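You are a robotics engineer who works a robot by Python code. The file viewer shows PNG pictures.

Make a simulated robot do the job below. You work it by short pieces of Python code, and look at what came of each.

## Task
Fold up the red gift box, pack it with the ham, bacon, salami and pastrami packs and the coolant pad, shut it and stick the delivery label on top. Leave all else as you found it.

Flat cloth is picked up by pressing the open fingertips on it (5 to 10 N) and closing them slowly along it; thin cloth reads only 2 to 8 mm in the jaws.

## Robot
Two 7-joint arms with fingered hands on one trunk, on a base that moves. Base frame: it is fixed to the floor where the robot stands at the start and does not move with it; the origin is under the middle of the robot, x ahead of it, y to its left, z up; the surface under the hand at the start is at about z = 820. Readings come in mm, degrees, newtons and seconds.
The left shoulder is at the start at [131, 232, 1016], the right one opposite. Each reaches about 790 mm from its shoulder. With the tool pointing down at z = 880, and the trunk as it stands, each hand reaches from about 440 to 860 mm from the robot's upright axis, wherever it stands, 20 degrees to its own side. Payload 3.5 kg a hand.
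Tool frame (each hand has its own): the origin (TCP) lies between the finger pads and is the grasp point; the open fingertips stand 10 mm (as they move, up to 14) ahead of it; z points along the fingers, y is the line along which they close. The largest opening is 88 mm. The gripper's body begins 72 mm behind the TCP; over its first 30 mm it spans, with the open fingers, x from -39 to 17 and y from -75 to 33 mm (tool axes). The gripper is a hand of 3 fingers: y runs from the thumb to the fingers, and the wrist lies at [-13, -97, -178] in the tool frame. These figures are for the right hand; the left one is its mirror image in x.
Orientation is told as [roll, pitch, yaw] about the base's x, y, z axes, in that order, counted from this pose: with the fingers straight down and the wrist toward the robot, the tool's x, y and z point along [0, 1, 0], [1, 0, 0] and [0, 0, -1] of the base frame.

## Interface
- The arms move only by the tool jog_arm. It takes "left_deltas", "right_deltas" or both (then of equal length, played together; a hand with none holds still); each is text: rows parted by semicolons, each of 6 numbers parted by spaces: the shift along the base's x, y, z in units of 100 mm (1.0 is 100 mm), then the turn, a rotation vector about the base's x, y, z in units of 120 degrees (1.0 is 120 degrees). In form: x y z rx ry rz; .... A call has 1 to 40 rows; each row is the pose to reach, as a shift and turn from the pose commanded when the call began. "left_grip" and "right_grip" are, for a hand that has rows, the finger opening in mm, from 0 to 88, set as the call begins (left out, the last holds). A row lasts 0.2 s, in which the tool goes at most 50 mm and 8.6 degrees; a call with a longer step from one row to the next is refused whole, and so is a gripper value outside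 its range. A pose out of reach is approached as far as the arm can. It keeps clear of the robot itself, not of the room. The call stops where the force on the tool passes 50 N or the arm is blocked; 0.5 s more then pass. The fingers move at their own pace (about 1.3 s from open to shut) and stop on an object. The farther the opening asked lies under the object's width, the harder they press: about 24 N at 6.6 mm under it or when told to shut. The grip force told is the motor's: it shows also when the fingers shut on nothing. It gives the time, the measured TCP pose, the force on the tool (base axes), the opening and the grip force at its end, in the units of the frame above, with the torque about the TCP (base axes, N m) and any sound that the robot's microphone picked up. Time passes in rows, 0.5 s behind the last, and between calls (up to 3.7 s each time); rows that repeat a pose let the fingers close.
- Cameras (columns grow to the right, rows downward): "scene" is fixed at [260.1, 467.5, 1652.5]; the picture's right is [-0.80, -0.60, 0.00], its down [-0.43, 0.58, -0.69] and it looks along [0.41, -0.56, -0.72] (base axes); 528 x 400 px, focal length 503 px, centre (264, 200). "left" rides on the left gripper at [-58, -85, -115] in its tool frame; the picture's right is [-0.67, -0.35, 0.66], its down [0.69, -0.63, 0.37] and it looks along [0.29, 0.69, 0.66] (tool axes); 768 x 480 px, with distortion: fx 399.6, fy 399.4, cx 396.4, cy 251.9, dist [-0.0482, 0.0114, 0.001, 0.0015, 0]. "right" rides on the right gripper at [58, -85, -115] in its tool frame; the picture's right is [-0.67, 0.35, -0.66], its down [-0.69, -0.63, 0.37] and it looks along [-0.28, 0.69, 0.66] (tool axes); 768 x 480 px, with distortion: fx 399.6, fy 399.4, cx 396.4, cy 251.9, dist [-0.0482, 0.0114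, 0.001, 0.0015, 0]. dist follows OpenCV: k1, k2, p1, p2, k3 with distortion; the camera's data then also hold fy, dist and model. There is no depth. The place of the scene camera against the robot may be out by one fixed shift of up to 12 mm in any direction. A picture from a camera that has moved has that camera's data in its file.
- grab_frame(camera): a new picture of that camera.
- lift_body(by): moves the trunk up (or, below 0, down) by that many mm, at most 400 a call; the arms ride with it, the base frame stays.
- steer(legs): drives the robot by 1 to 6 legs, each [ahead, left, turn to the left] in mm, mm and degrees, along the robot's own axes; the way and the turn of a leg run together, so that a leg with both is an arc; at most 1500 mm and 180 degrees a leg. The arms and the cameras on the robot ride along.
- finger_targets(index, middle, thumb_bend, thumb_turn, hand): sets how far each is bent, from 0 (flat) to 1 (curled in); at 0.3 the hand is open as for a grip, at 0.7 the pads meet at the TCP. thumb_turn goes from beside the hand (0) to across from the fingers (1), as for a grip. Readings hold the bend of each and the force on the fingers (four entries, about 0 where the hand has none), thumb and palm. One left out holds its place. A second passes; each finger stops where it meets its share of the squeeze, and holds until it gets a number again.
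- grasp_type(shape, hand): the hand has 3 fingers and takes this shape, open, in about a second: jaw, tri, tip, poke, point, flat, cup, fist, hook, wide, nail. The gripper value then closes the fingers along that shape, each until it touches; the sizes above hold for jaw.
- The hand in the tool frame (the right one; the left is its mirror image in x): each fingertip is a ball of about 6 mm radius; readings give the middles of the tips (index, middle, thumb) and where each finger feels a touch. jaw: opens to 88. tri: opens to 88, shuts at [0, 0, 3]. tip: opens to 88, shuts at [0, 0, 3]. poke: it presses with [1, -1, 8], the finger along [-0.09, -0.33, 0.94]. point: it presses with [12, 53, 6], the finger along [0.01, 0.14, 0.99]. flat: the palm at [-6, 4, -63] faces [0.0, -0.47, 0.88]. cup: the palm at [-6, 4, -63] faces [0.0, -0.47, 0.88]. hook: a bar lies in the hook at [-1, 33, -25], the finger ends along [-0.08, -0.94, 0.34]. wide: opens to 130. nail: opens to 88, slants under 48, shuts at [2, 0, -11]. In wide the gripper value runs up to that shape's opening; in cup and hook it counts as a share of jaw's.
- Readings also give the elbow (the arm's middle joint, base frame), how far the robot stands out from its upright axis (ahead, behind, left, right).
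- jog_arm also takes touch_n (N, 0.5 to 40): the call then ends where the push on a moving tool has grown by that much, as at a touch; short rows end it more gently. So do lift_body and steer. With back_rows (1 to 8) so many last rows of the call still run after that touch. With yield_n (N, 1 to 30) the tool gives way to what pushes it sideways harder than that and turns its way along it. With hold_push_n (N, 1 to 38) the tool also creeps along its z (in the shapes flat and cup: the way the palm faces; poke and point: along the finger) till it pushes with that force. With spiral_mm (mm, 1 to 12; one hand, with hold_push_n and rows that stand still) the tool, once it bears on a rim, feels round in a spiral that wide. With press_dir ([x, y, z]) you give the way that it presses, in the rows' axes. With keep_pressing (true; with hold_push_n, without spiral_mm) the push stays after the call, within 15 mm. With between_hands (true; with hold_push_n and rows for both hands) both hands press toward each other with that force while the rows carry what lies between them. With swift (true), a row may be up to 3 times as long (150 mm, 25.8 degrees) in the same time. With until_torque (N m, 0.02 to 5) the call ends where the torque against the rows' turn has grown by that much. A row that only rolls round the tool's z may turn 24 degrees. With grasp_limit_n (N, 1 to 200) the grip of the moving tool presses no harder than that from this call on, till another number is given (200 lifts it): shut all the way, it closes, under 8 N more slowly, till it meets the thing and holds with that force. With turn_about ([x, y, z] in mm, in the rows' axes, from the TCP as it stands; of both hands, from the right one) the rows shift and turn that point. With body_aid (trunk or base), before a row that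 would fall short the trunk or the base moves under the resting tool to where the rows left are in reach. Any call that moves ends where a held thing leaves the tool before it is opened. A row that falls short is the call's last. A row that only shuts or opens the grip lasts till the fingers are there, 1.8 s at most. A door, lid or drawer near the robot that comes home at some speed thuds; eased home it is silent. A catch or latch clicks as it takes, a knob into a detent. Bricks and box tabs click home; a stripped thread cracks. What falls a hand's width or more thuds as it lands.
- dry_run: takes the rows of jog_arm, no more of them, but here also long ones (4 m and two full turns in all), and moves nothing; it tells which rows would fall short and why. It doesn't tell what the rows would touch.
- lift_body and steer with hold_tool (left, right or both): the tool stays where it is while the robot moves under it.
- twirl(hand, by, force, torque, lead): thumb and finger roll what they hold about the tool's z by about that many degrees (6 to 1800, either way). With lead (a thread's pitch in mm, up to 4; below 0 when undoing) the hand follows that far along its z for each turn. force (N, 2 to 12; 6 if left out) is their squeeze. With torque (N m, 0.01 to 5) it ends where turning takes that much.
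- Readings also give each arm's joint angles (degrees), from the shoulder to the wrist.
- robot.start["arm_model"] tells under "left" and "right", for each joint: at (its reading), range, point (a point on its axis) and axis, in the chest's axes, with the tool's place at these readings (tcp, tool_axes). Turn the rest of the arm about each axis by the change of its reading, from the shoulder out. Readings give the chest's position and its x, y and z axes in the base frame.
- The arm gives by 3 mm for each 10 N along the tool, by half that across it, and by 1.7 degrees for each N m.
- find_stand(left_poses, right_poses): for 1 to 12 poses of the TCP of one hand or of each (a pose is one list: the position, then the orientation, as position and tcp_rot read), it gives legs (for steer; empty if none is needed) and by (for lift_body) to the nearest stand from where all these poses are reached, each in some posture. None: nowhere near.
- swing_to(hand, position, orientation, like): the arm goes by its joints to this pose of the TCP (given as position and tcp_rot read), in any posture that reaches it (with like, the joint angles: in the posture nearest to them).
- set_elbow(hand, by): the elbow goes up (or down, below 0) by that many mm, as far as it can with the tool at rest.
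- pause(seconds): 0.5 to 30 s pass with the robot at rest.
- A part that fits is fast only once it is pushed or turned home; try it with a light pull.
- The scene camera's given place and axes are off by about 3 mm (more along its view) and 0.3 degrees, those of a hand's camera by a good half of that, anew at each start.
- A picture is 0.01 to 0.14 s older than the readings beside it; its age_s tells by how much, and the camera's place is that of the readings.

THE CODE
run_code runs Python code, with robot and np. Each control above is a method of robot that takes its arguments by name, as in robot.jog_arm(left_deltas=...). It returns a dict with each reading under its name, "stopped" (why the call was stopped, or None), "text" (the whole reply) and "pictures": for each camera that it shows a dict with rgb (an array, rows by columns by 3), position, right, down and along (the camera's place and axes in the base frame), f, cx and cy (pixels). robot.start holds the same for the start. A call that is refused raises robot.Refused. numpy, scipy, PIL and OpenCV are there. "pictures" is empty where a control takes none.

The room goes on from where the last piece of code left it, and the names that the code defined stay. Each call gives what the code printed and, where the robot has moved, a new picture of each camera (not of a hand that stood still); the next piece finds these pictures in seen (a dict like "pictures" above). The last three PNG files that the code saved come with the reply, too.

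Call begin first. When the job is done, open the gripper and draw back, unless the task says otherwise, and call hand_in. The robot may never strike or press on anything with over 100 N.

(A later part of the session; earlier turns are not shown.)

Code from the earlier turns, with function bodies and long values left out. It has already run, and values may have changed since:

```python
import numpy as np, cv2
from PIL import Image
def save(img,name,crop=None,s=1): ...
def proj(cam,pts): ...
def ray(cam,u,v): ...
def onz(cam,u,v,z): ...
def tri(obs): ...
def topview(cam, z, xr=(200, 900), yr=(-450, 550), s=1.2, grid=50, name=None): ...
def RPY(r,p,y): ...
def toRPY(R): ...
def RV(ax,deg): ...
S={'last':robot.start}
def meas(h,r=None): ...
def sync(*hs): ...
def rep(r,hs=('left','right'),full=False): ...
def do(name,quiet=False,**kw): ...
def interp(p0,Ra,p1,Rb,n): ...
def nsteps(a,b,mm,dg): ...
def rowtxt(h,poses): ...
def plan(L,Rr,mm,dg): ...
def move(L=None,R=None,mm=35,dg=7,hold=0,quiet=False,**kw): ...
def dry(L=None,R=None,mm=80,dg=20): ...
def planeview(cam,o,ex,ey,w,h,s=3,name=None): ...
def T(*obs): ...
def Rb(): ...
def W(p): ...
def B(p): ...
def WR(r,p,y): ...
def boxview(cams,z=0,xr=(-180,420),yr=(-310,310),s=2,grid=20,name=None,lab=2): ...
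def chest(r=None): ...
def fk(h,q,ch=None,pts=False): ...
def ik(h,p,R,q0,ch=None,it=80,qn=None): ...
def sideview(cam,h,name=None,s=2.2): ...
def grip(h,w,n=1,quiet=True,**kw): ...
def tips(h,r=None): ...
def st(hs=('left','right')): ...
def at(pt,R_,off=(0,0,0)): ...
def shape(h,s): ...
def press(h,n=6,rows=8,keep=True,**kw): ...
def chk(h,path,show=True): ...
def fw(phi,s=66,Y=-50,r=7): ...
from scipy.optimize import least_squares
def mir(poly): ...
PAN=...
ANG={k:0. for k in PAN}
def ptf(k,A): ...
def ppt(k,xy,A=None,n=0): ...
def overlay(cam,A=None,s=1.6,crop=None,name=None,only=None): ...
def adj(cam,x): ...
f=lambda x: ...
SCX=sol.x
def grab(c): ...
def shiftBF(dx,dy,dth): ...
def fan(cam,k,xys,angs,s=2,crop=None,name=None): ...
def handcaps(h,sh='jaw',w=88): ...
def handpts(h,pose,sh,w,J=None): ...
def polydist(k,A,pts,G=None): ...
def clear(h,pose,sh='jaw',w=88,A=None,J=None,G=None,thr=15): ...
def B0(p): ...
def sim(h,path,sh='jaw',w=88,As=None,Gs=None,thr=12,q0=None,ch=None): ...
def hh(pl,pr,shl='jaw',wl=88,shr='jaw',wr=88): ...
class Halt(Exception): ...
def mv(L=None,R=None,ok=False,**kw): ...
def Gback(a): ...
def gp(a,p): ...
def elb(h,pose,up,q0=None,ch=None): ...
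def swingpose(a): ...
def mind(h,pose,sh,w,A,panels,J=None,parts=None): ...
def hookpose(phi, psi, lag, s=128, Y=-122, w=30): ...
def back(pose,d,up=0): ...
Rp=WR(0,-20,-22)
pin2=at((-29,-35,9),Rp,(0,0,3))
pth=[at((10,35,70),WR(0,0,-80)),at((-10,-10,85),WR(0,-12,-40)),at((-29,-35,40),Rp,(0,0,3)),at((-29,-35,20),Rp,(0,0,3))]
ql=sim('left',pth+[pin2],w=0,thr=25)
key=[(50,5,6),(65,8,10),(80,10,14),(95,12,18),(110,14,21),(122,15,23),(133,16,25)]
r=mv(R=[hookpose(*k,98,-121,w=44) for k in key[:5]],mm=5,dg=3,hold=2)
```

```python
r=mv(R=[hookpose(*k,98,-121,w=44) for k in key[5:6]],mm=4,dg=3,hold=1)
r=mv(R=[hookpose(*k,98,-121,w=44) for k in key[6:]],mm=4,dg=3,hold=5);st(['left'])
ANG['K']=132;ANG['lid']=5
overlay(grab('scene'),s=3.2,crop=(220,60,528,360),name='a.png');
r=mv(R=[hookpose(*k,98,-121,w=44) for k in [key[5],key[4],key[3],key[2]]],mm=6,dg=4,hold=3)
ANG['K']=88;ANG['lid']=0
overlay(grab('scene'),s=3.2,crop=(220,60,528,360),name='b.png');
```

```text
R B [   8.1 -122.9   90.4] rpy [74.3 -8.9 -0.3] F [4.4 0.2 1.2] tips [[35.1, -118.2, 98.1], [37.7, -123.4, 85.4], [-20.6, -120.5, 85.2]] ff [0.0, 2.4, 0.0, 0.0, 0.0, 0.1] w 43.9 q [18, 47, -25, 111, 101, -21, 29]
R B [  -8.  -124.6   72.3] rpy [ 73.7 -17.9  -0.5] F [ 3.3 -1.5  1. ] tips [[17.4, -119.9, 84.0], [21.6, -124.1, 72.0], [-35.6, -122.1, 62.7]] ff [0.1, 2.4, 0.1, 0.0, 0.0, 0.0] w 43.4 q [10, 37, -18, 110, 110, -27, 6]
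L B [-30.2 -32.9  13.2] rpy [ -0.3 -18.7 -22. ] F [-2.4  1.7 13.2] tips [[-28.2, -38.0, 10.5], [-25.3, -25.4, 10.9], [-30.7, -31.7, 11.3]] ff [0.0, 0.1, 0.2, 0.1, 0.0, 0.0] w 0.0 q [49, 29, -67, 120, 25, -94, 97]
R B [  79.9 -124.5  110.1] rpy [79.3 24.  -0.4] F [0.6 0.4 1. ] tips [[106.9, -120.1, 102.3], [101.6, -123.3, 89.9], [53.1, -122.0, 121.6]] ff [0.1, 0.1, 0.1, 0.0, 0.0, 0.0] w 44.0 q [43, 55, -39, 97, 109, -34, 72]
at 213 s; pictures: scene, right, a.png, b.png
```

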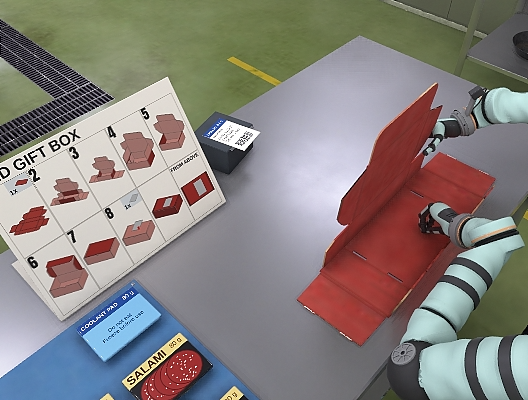

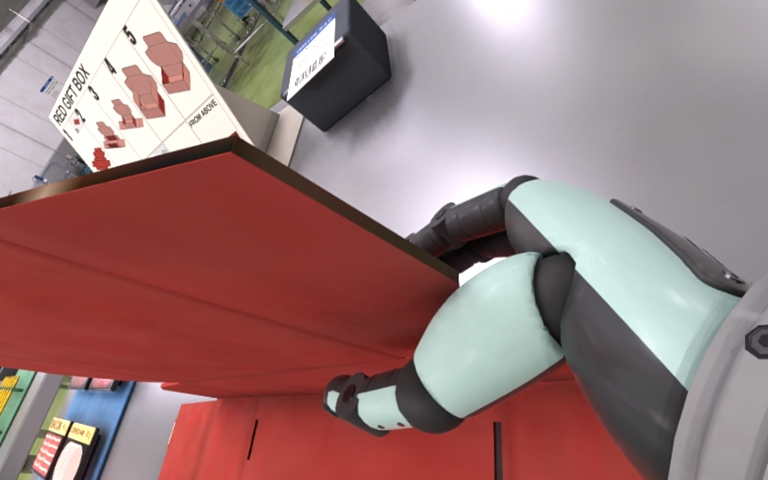

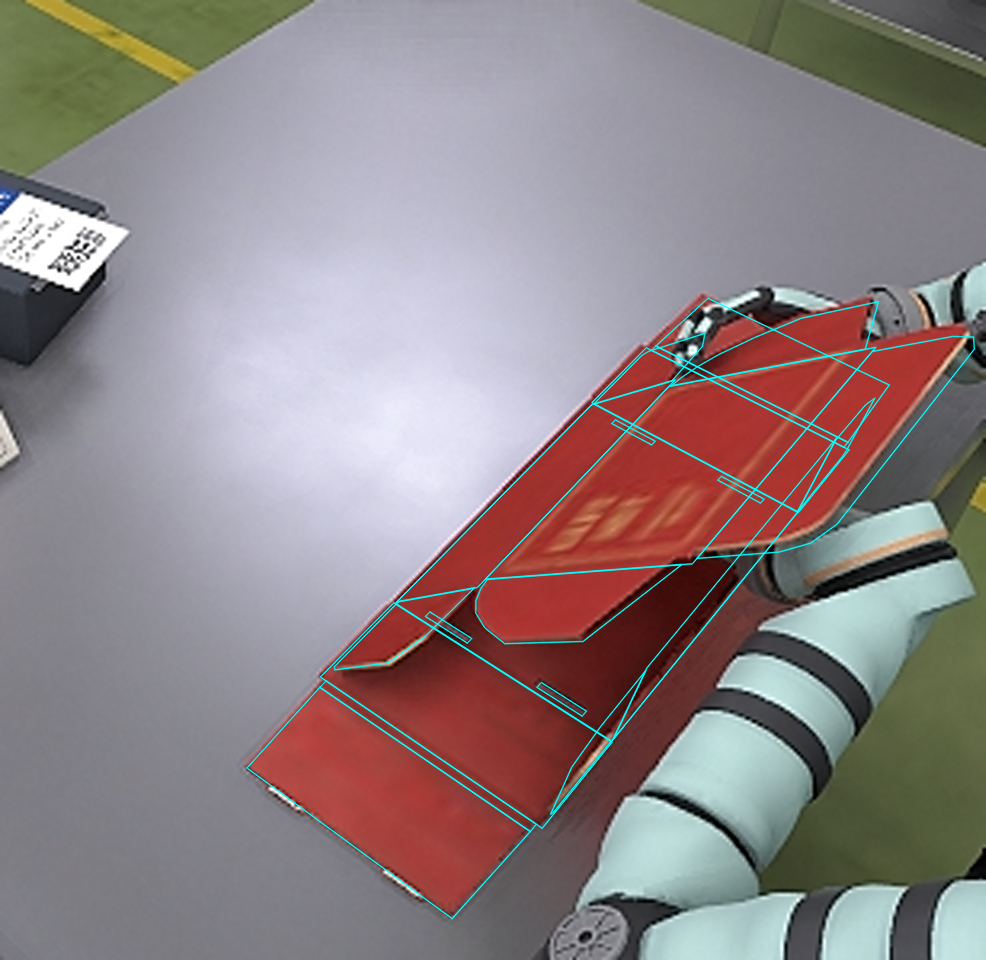

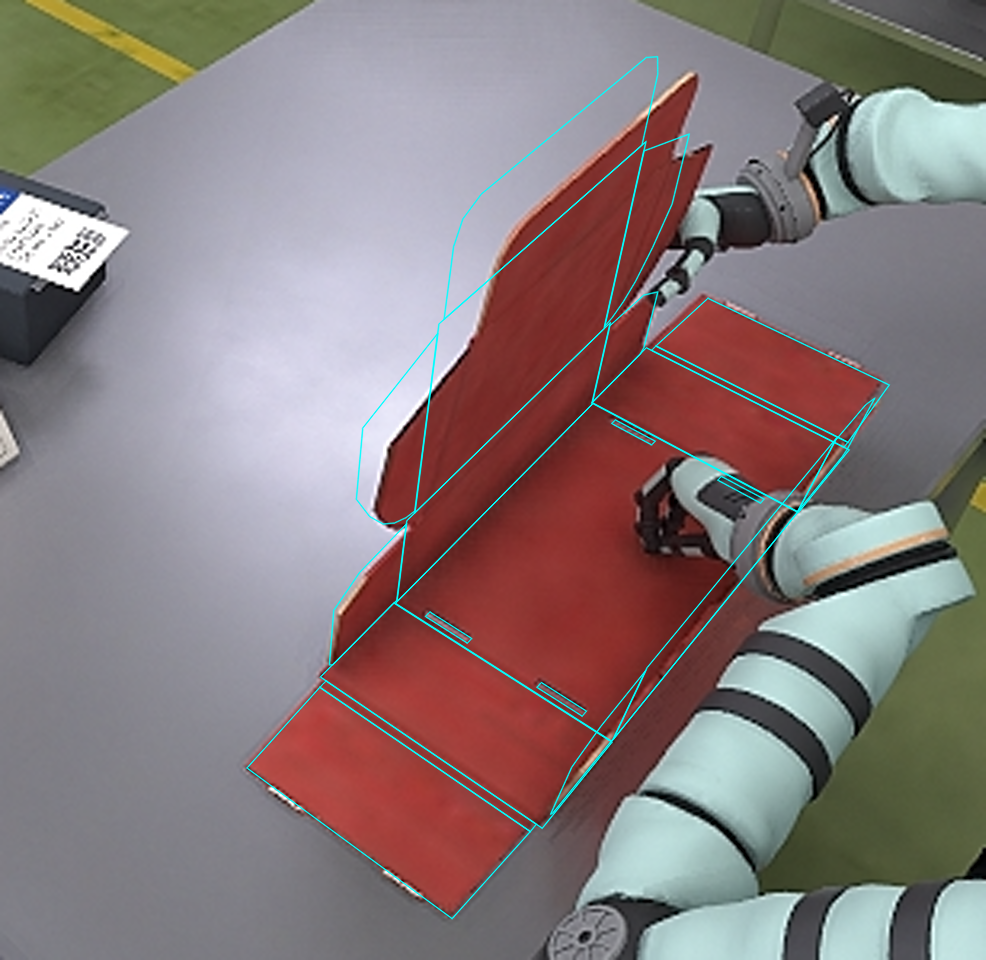

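```python
def anglefit(cam,obs,keys,pose=False,verbose=True):
    "obs: (panel,xy,(u,v)[,cam])"
    def f(x):
        A=dict(ANG);A.update(dict(zip(keys,x)));out=[]
        for o in obs:
            p=ppt(o[0],o[1],A)
            if pose: p=RV([0,0,1],x[-1]+1e-9)@p+[x[-3],x[-2],0]
            out+=list(proj(o[3] if len(o)>3 else cam,W(p))[0]-o[2])
        return np.array(out)
    s=least_squares(f,[ANG[k] for k in keys]+([0,0,0] if pose else []))
    if verbose: print(dict(zip(keys,s.x.round(1))),s.x[len(keys):],'res',s.fun.round(1))
    return s.x
def px(u,v,s,crop=(0,0)): return np.array([(u+.5)/s-.5+crop[0],(v+.5)/s-.5+crop[1]])
r=mv(R=hookpose(86,8,6,98,-121,w=24),mm=6,dg=4,right_grip=24,hold=3)
r=mv(R=[hookpose(ph,5,-6,98,-121,w=24) for ph in(75,65,55,48)],mm=5,dg=4,hold=4)
ANG['K']=58;a=overlay(grab('scene'),s=2.6,crop=(240,60,528,360))
r=mv(R=[hookpose(ph,6,0,98,-121,w=24) for ph in(60,72,82)],mm=6,dg=4,hold=2)
r=grip('right',50,n=3)
ANG['K']=88;b=overlay(grab('scene'),s=2.6,crop=(240,60,528,360))
Image.fromarray(np.hstack([a,b])).save('a.png')
```

```text
R B [  78.4 -121.6  105. ] rpy [81.7 10.2 -0.1] F [ 0.1 -0.2 -0.1] tips [[96.4, -118.4, 106.5], [94.4, -120.0, 91.9], [60.6, -119.6, 107.7]] ff [0.1, 0.0, 0.0, 0.0, 0.0, 0.1] w 23.9 q [34, 48, -30, 97, 110, -30, 50]
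R B [ 137.9 -124.5   81.1] rpy [84.  36.  -0.2] F [ 0.1 -0.4  1. ] tips [[154.9, -121.5, 74.7], [146.7, -122.5, 62.4], [122.1, -120.3, 91.8]] ff [0.0, 0.1, 0.0, 0.1, 0.6, 0.0] w 23.8 q [50, 46, -40, 76, 122, -45, 70]
R B [  84.9 -126.4  101.9] rpy [83.3  8.2 -0.4] F [ 0.5  0.5 -0.1] tips [[102.9, -123.4, 104.1], [101.4, -124.6, 89.4], [66.0, -122.1, 103.9]] ff [0.1, 0.0, 0.1, 0.1, 0.0, 0.0] w 23.8 q [32, 44, -27, 94, 114, -32, 43]
at 223 s; pictures: scene, right, a.png
```

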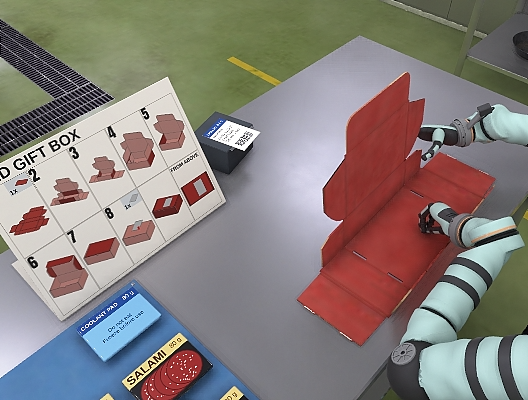

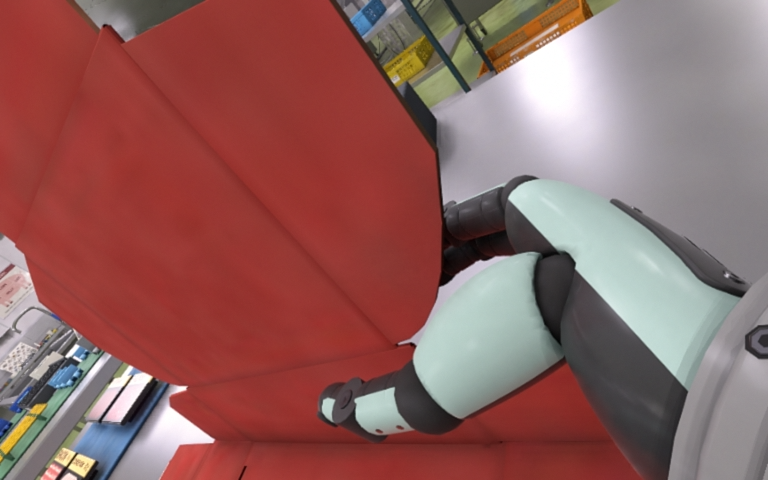

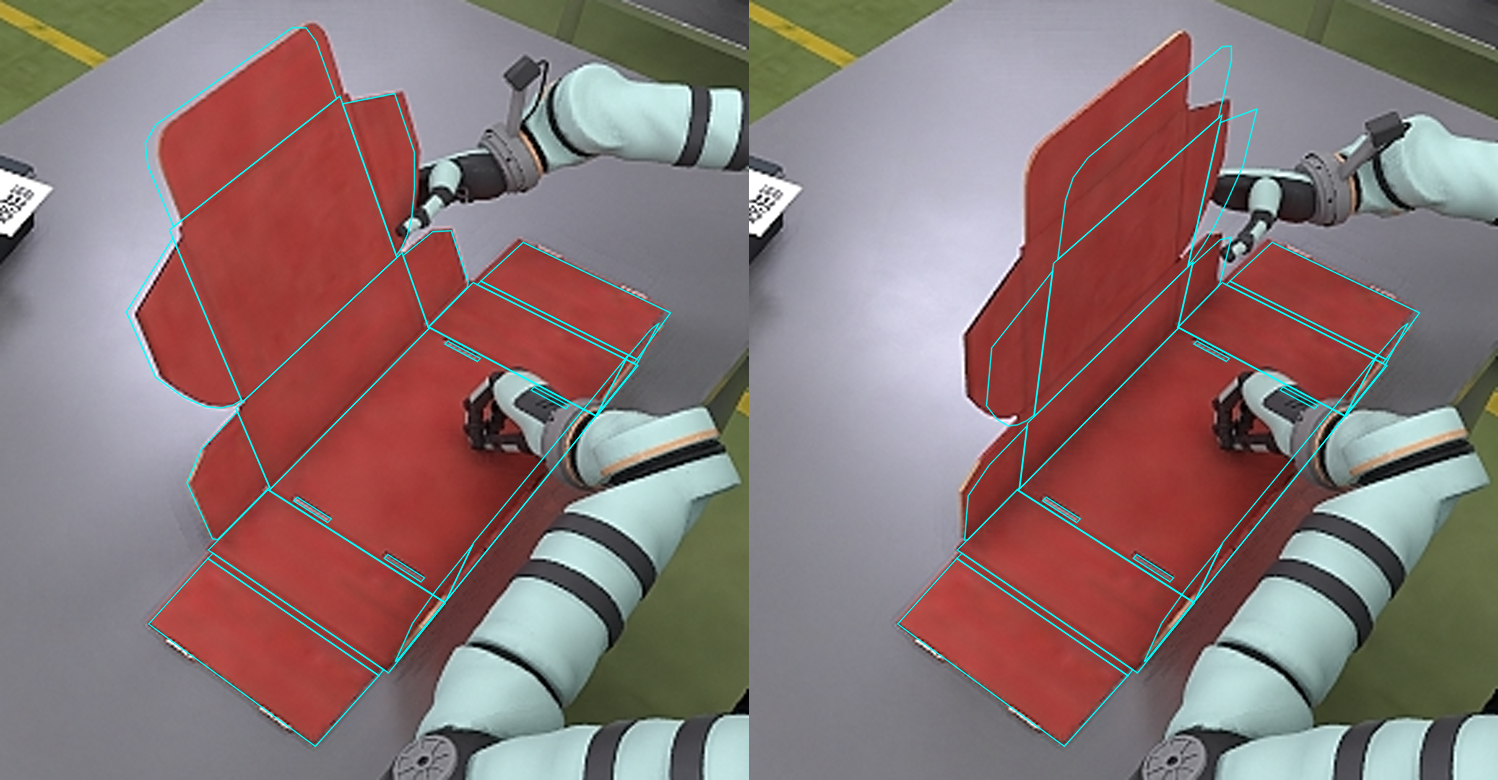

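```python
def lidfan(name,angs=range(76,100,2)):
    ANG['lid']=0
    return fan(grab('scene'),'K',[('DR',(285,-182)),('DL',(285,182)),('KL',(141,196))],angs,s=5,crop=(300,65,450,290),name=name)
a=lidfan(None)
r=mv(R=[hookpose(*k,98,-121,w=44) for k in [(80,10,14),(95,12,18),(110,14,21),(119,15,22)]],mm=5,dg=4,hold=4,right_grip=44)
r=mv(R=[hookpose(*k,98,-121,w=44) for k in [(110,14,21),(95,12,18),(78,10,12)]],mm=6,dg=4,hold=4)
b=lidfan(None)
Image.fromarray(np.hstack([a,b])).save('a.png')
```

```text
R B [  11.  -124.2   91.6] rpy [74.7 -6.7 -0.5] F [ 1.8  0.2 -0.5] tips [[37.7, -120.3, 98.5], [39.8, -123.6, 85.7], [-18.1, -120.9, 87.4]] ff [0.1, 1.6, 0.0, 0.0, 0.0, 0.0] w 44.4 q [21, 51, -29, 111, 100, -18, 33]
R B [  83.6 -122.6  109.7] rpy [79.4 23.9  0. ] F [-0.1 -0.6 -0.5] tips [[110.2, -118.8, 102.4], [105.4, -121.0, 90.0], [56.5, -119.5, 121.1]] ff [0.0, 0.0, 0.1, 0.1, 0.1, 0.0] w 44.3 q [44, 55, -40, 96, 111, -34, 70]
at 232 s; pictures: scene, right, a.png
```

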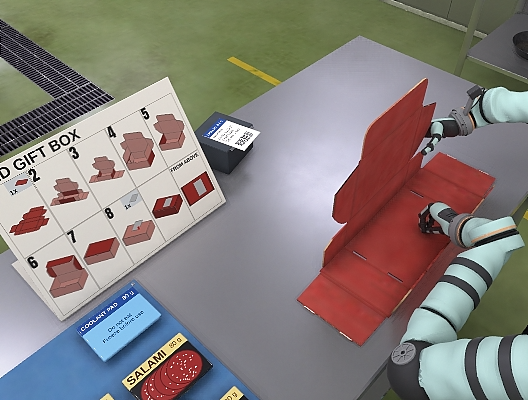

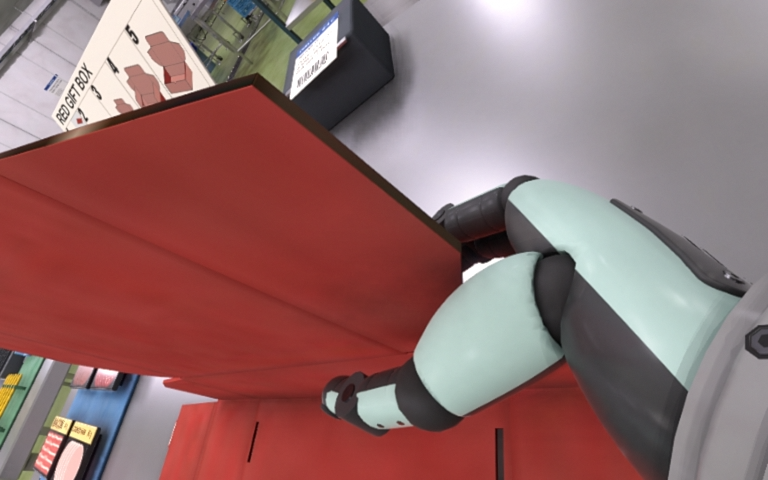

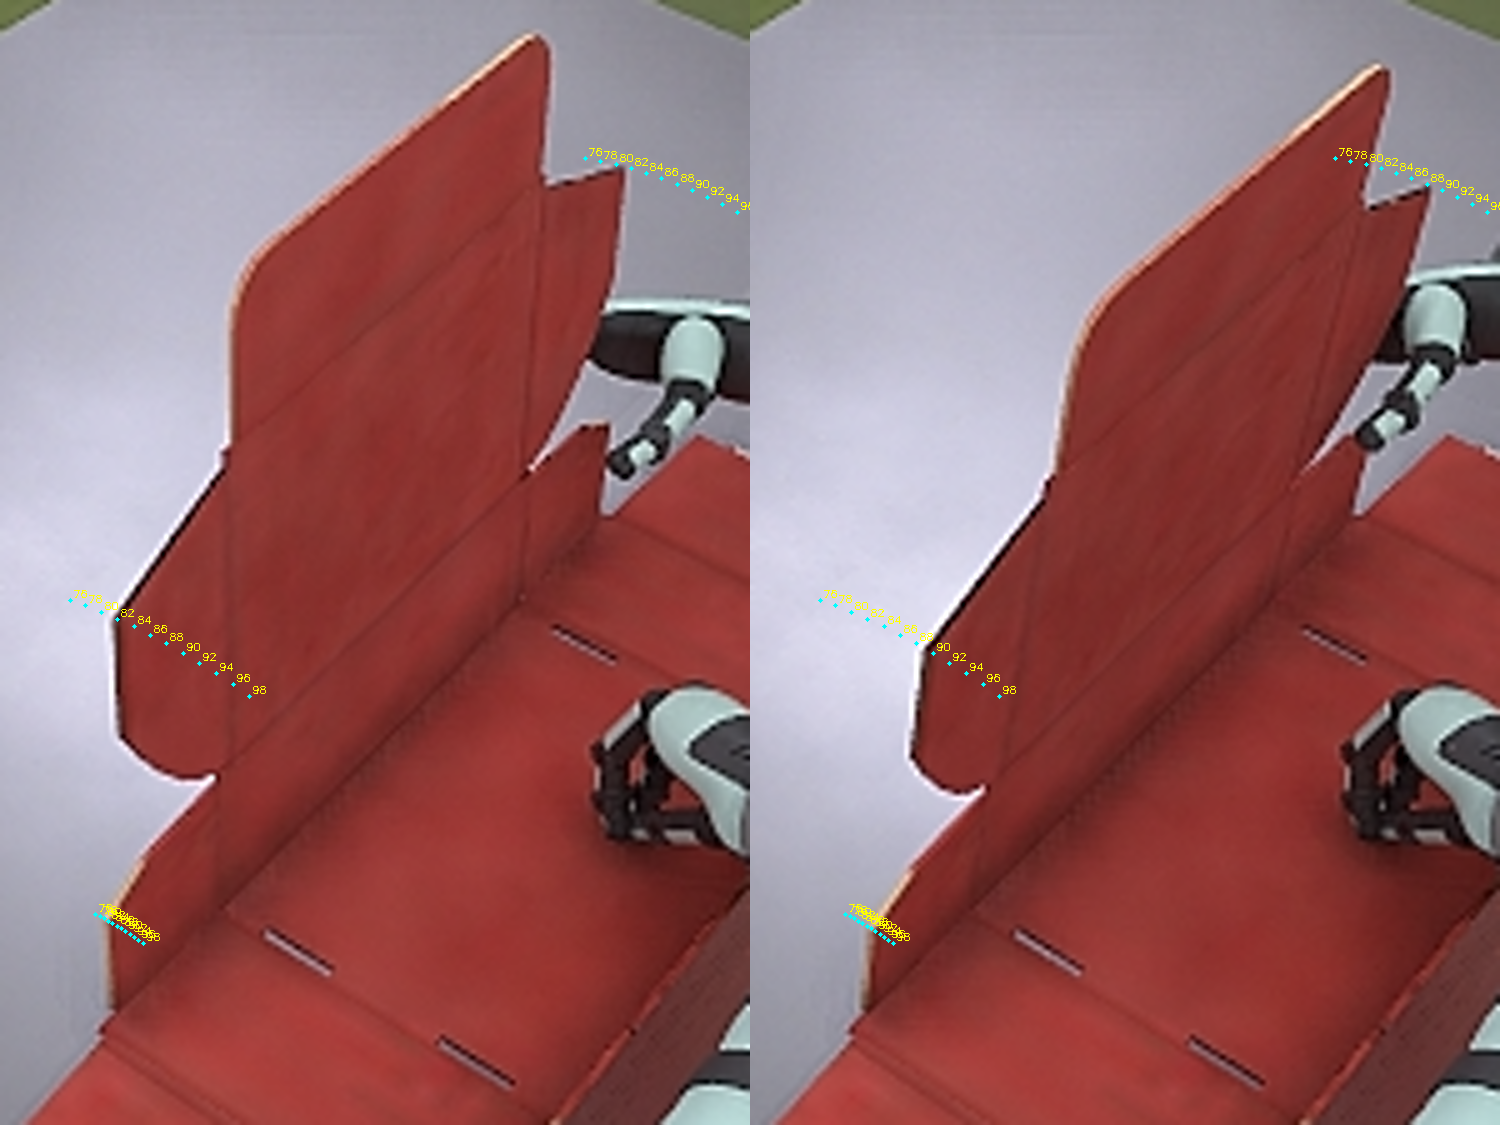

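```python
ANG['K']=88.5;ANG['lid']=0
r=mv(R=back(meas('right'),110),mm=12)
r=shape('right','point');print(r['right_fingertips'])
PT={'right':np.array([11.5,53.5,0.5]),'left':np.array([-11.3,54.3,0.3])}
def earpt(k,th,d=58,Z=26,off=9):
    sg=1 if k[1]=='L' else -1
    xf=-80-(Z-2.5) if k[0]=='F' else 81+(Z-2.5)
    return ppt(k,(xf,sg*(122.5+d)),dict(ANG,**{k:th}),n=-off)
def earpath(h,k,keys,**kw):
    sg=1 if h=='right' else -1
    return [at(earpt(k,th,**kw),WR(sg*ro,pt,sg*yw),PT[h]) for th,ro,pt,yw in keys],[dict(ANG,**{k:max(th,0)}) for th,*_ in keys]
keys=[(-8,0,-5,80),(0,0,-5,80),(20,0,-5,78),(45,0,-3,72),(70,0,0,66),(90,0,0,60),(110,0,0,55),(126,0,0,50)]
pth,As=earpath('right','KR',keys,d=61)
pre=(pth[0][0]+Rb()@[0,-45,25],pth[0][1])
sim('right',[pre]+pth,sh='point',As=[ANG]+As,thr=14)
print([hh(meas('left'),p,'jaw',0,'point') for p in pth[-3:]])
```

```text
R B [  92.8 -229.5  126.5] rpy [78.8 24.  -0.2] F [-0.2  0.8 -0.9] tips [[119.4, -225.7, 119.1], [114.6, -228.1, 106.8], [65.7, -226.4, 137.9]] ff [0.1, 0.0, 0.0, 0.0, 0.0, 0.1] w 44.3 q [38, 60, -27, 88, 133, -51, 56]
[[12.0, 53.7, -0.7], [-7.9, -7.0, -43.9], [15.8, 27.7, -23.3]]
[ 101. -281.   46.] [  53   45  -21   63  123 -101  -38]  
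[ 101. -236.   21.] [ 52  41 -23  66 117 -96 -38]  index-KR:6 thumb-KR:7
[  93. -238.   22.] [ 50  42 -23  69 118 -96 -37]  index-KR:-2 thumb-KR:7
[  69. -237.   22.] [ 45  45 -22  78 116 -93 -32]  index-KR:-1 thumb-KR:10
[  39. -226.   25.] [ 40  48 -23  92 109 -87 -20]  index-KR:0
[  16. -205.   28.] [ 38  50 -26 102 101 -84  -6]  index-KR:-1
[   4. -184.   28.] [ 37  50 -28 108  93 -81   6]  index-KR:0
[  -0. -161.   28.] [ 38  48 -30 111  86 -81  16]  index-KR:0
[   1. -142.   28.] [ 39  45 -32 113  80 -83  25]  index-KR:0
[(81, 'index', 'index'), (63, 'index', 'index'), (53, 'index', 'index')]
at 237 s; pictures: scene, right
```

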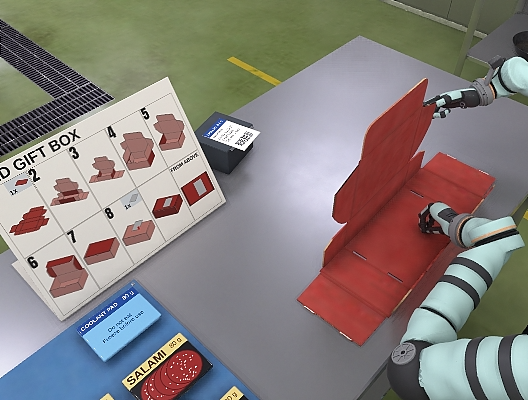

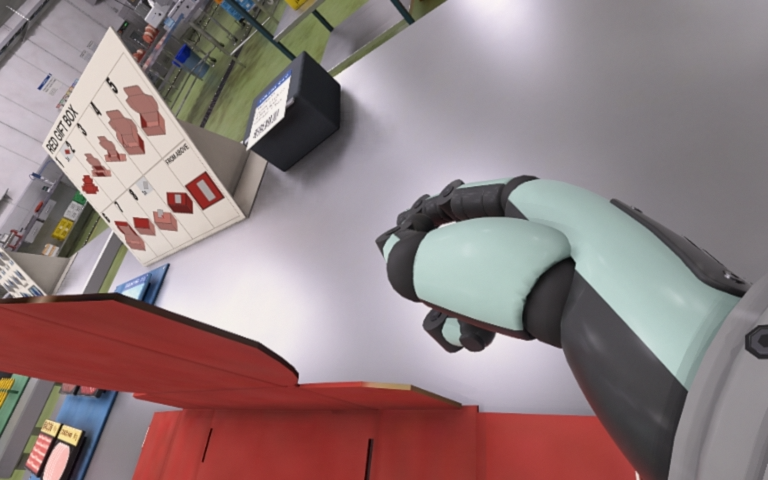

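```python
r=mv(R=[at((85,-290,110),WR(0,-5,80)),pre])
r=mv(R=pth[:4],mm=6,dg=4,hold=1)
ANG['KR']=45;a=overlay(grab('right'),s=1.2)
r=mv(R=pth[4:],mm=5,dg=4,hold=5);st(['left'])
ANG['KR']=126;b=overlay(grab('right'),s=1.2)
Image.fromarray(np.vstack([a,b])).save('a.png')
r=mv(R=[pth[6],pth[5],pth[4],(pth[4][0]+Rb()@[0,-40,50],pth[4][1])],mm=8,dg=4,hold=2)
ANG['KR']=88
overlay(grab('right'),name='b.png');
```

```text
R B [  98.4 -279.8   43. ] rpy [-0.5 -5.3 79.8] F [0.6 0.2 0.5] tips [[96.6, -225.5, 47.6], [103.8, -291.1, 90.5], [87.0, -254.1, 67.1]] ff [0.0, 0.1, 0.1, 0.0, 0.0, 0.1] w 80.5 q [51, 45, -20, 67, 122, -101, -37]
R B [  39.3 -225.3   24.1] rpy [-0.6 -3.4 71.5] F [ 0.9 -0.6 -0.6] tips [[45.4, -171.2, 26.9], [43.5, -235.7, 72.0], [31.9, -197.5, 47.4]] ff [0.9, 0.0, 0.0, 0.1, 0.0, 0.0] w 80.5 q [38, 48, -21, 94, 108, -87, -20]
R B [   0.7 -141.    26.2] rpy [-0.4 -0.5 49.7] F [-0.7 -1.   0.3] tips [[26.0, -92.4, 26.4], [2.4, -150.5, 74.4], [5.0, -111.6, 48.3]] ff [0.8, 0.0, 0.0, 0.0, 0.1, 0.0] w 0.0 q [37, 43, -30, 114, 78, -84, 26]
L B [-30.  -33.1  13. ] rpy [ -0.2 -18.6 -22. ] F [-1.4  0.6 14.1] tips [[-28.0, -38.1, 10.3], [-25.1, -25.6, 10.7], [-30.5, -31.8, 11.1]] ff [0.0, 0.0, 0.0, 0.0, 0.0, 0.0] w 0.0 q [49, 29, -67, 120, 26, -94, 97]
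R B [  15.9 -245.2   77.5] rpy [-0.3 -0.5 65.9] F [-0.4 -0.4  0.1] tips [[28.2, -192.5, 77.8], [20.3, -253.9, 125.7], [11.9, -215.8, 99.6]] ff [0.1, 0.0, 0.0, 0.0, 0.0, 0.1] w 80.6 q [38, 58, -21, 104, 111, -88, -6]
at 256 s; pictures: scene, right, a.png, b.png
```

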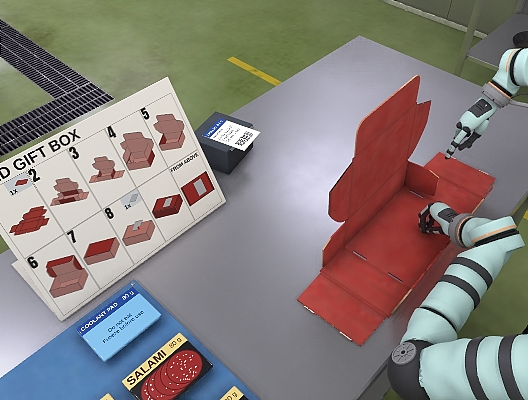

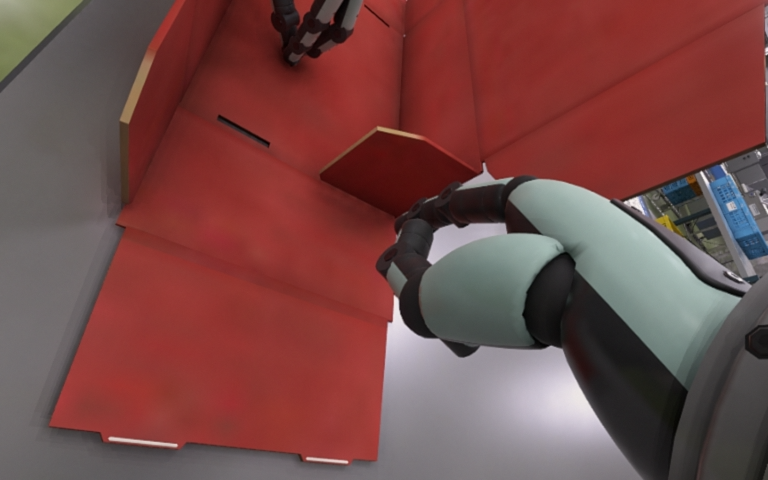

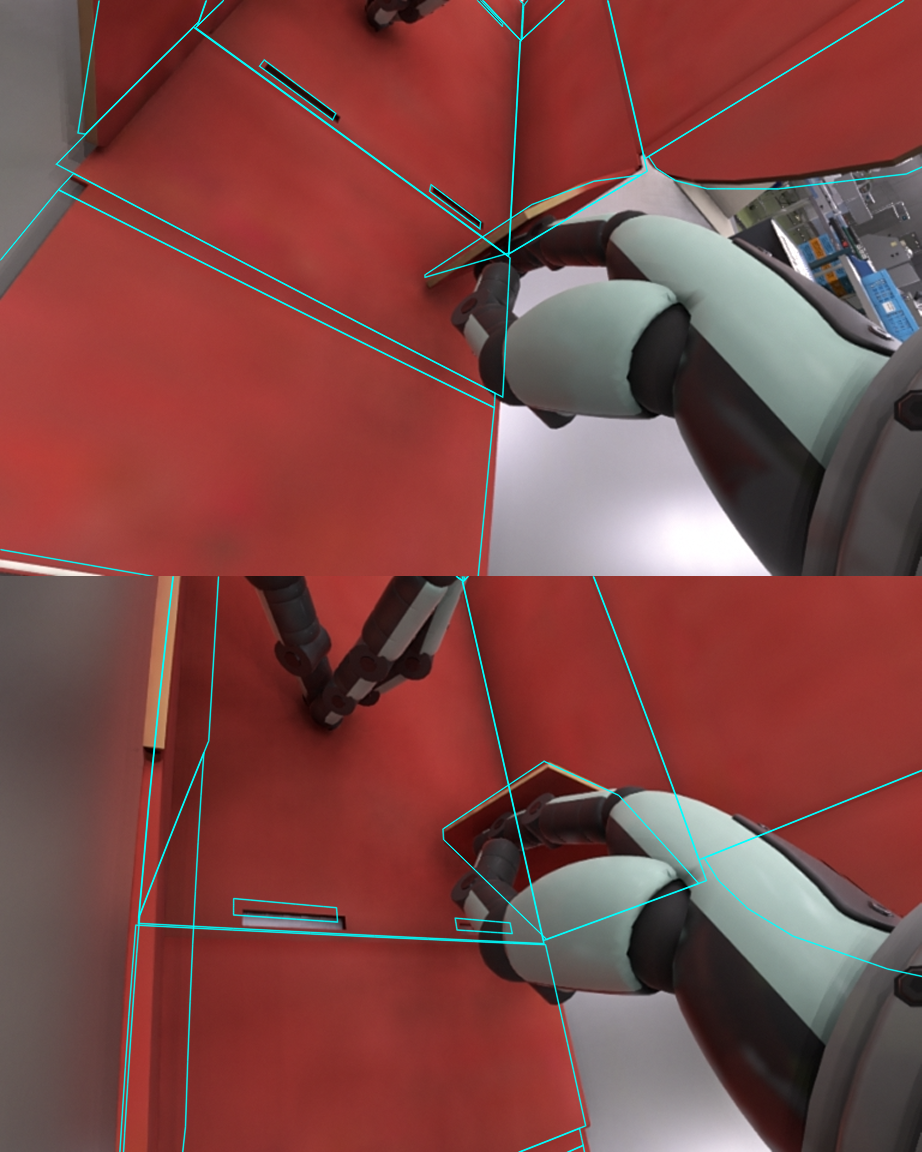

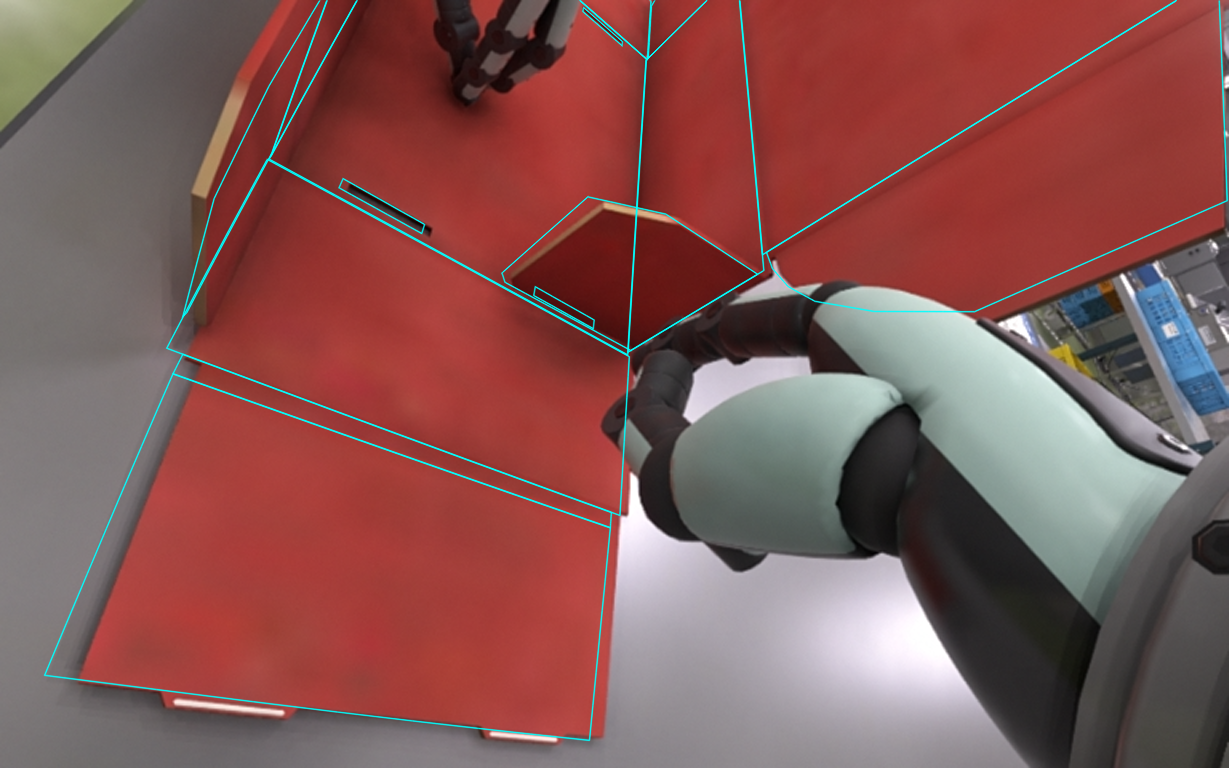

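```python
from scipy.ndimage import map_coordinates
def redness(rgb):
    f=rgb.astype(float);return (f[...,0]-np.maximum(f[...,1],f[...,2]))/(f[...,0]+12)
def robotmask(cam):
    m=np.zeros(cam['rgb'].shape[:2],np.uint8)
    for h in('left','right'):
        r=cam.get('_r',S['last']);q=r[h+'_joint angles'];_,_,J=fk(h,q,chest(r))
        sh=r[h+'_shape'];sh=sh if sh in('jaw','flat','point','poke') else 'jaw'
        N,pts,rr=handpts(h,meas(h,r),sh,r[h+'_width'],J)
        up=B(np.linspace(J[3][1],J[1][1],15));pts=np.vstack([pts,up]);rr=np.r_[rr,[62]*15];N=np.r_[N,['up']*15]
        Wp=W(pts);d=Wp-cam['position'];z=d@cam['along'];dist=np.linalg.norm(d,axis=1);uv=proj(cam,Wp)
        for i in range(len(pts)):
            if z[i]>.45*dist[i] and dist[i]>rr[i]+12 and not(N[i]=='cam' and dist[i]<70):
                cv2.circle(m,tuple(uv[i].astype(int)),int((rr[i]+5)*cam['f']/z[i]*dist[i]/z[i])+2,1,-1)
    return m
def grab(c):
    r=robot.grab_frame(camera=c);cam=r['pictures'][c]
    cam=adj(cam,SCX) if c=='scene' else dict(cam)
    cam['_r']=S['last'];return cam
TH=3.0
def efit(cams,keys=(),pose=True,rng=(8,5,3),apply=True,prior=None):
    keys=list(keys);x=np.array([ANG[k] for k in keys]+[0,0,0.])
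    RD=[cv2.GaussianBlur(redness(c['rgb']),(0,0),.6) for c in cams];RM=[robotmask(c) for c in cams]
    def unpack(x):
        A=dict(ANG);A.update(dict(zip(keys,x)));Rg=RV([0,0,1],x[-1]+1e-9);tg=np.array([x[-3],x[-2],0])
        return {k:(Rg@T_[0],Rg@T_[1]+tg) for k in PAN for T_ in[ptf(k,A)]}
    def P3(T_,k,l): return W(l@T_[k][0].T+T_[k][1])
    x0=x.copy()
    for R_ in rng:
        T_=unpack(x);M=[]
        for c,rd,rm in zip(cams,RD,RM):
            H,Wd=rd.shape;sil=np.zeros((H*2,Wd*2),np.uint8);cand=[]
            for k,v in PAN.items():
                poly=np.array(v[3],float)
                for n in(0,-TH):
                    l=np.vstack([np.linspace([*a,n],[*b,n],max(3,int(np.linalg.norm(b-a)/7)),endpoint=False) for a,b in zip(poly,np.roll(poly,-1,0))])
                    Wp=P3(T_,k,l);d=Wp-c['position'];ok=(d@c['along'])/np.linalg.norm(d,axis=1)>.5
                    uv=proj(c,Wp)
                    if ok.sum()>2: cv2.fillPoly(sil,[((uv[ok]*2+.5)*16).astype(np.int32)],1,shift=4)
                    face=(c['position']-W(T_[k][1]))@(Rb()@T_[k][0][:,2])>0
                    if (n==0)==face:
                        mid=(l+np.roll(l,-1,0))/2;um=(uv+np.roll(uv,-1,0))/2;tn=np.roll(uv,-1,0)-uv;L_=np.linalg.norm(tn,axis=1)
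                        for i in np.where(ok&np.roll(ok,-1)&(L_>.5))[0]: cand.append((k,mid[i],um[i],np.array([tn[i,1],-tn[i,0]])/L_[i]))
            for k,l,u,n in cand:
                if not(R_+4<u[0]<Wd-R_-5 and R_+4<u[1]<H-R_-5): continue
                g=lambda t:sil[int((u[1]+t*n[1])*2+1),int((u[0]+t*n[0])*2+1)]
                if g(3)==g(-3): continue
                if g(3): n=-n
                ts=np.arange(-R_,R_+.1,.5);pp=u+ts[:,None]*n
                if rm[pp[:,1].astype(int),pp[:,0].astype(int)].any(): continue
                v=map_coordinates(rd,[pp[:,1],pp[:,0]],order=1)
                if v[0]<.35 or v[-1]>.22: continue
                th=(v[0]+v[-1])/2;i=np.argmax(v<th);t=ts[i-1]+.5*(v[i-1]-th)/(v[i-1]-v[i]+1e-9)
                M.append((c,k,l,u+t*n,n))
        groups={}
        for m in M: groups.setdefault((id(m[0]),m[1]),[]).append(m)
        G=[(g[0][0],g[0][1],np.array([m[2] for m in g]),np.array([m[3] for m in g]),np.array([m[4] for m in g])) for g in groups.values()]
        def f(x):
            T_=unpack(x);o=[((proj(c,P3(T_,k,l))-u)*n).sum(1)*(1 if 'dist' not in c else .5) for c,k,l,u,n in G]
            return np.concatenate(o+[(x[:-3]-x0[:-3])*.1,x[-3:]*(.05 if pose else 100)])
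        s=least_squares(f,x,loss='soft_l1',f_scale=.7,x_scale=1.,diff_step=None);x=s.x
    cnt={}
    for m in M: cnt[m[1]]=cnt.get(m[1],0)+1
    print('fit',{k:round(float(v),1) for k,v in zip(keys,x)},'pose',x[-3:],'rms %.2f'%np.sqrt(np.mean(s.fun**2)),cnt)
    if apply:
        ANG.update({k:float(v) for k,v in zip(keys,x)});shiftBF(*x[-3:])
    return x
sync('left')
r=mv(L=[at((-27,-33,50),Rp,(0,0,3)),at((-20,-20,110),WR(0,-15,-30)),at((-30,120,150),WR(0,-10,-50))],R=at((-30,-210,150),WR(0,-5,50)),mm=20)
cs=[grab(c) for c in('scene','left','right')]
ANG['KR']=87;ANG['F']=84
efit(cs,['F','K','lid','KR','KL','FL','FR'])
overlay(cs[0],s=3.2,crop=(220,60,528,360),name='a.png');overlay(cs[1],name='b.png');overlay(cs[2],name='c.png');
```

```text
L B [-31.3 121.  142.3] rpy [  0.1 -10.4 -49.7] F [-0.5 -0.8  0.5] tips [[-31.0, 116.4, 139.7], [-23.7, 125.7, 139.8], [-31.3, 122.6, 140.6]] ff [0.1, 0.0, 0.0, 0.0, 0.1, 0.0] w 0.0 q [52, 72, -41, 133, 81, -62, 42]
R B [ -30.8 -207.7  149.6] rpy [-0.6 -5.4 49.8] F [ 0.1 -0.3  0.2] tips [[-4.5, -160.6, 154.4], [-31.8, -220.2, 197.1], [-27.9, -179.7, 173.7]] ff [0.1, 0.0, 0.0, 0.0, 0.0, 0.0] w 80.6 q [37, 66, -16, 127, 101, -82, 27]
fit {'F': 79.4, 'K': 87.5, 'lid': -1.6, 'KR': 85.4, 'KL': 0.5, 'FL': 0.0, 'FR': 1.7} pose [ 3.4 -0.3  0.3] rms 0.57 {'F': 5, 'K': 1, 'FR': 34, 'KL': 30, 'KR': 13, 'lid': 5, 'tuck': 50, 'DL': 34, 'DR': 48, 'SL': 3, 'TL': 6, 'IL': 41, 'SR': 22, 'TR': 6, 'IR': 66}
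at 260 s; pictures: scene, right, left, a.png, b.png, c.png
```

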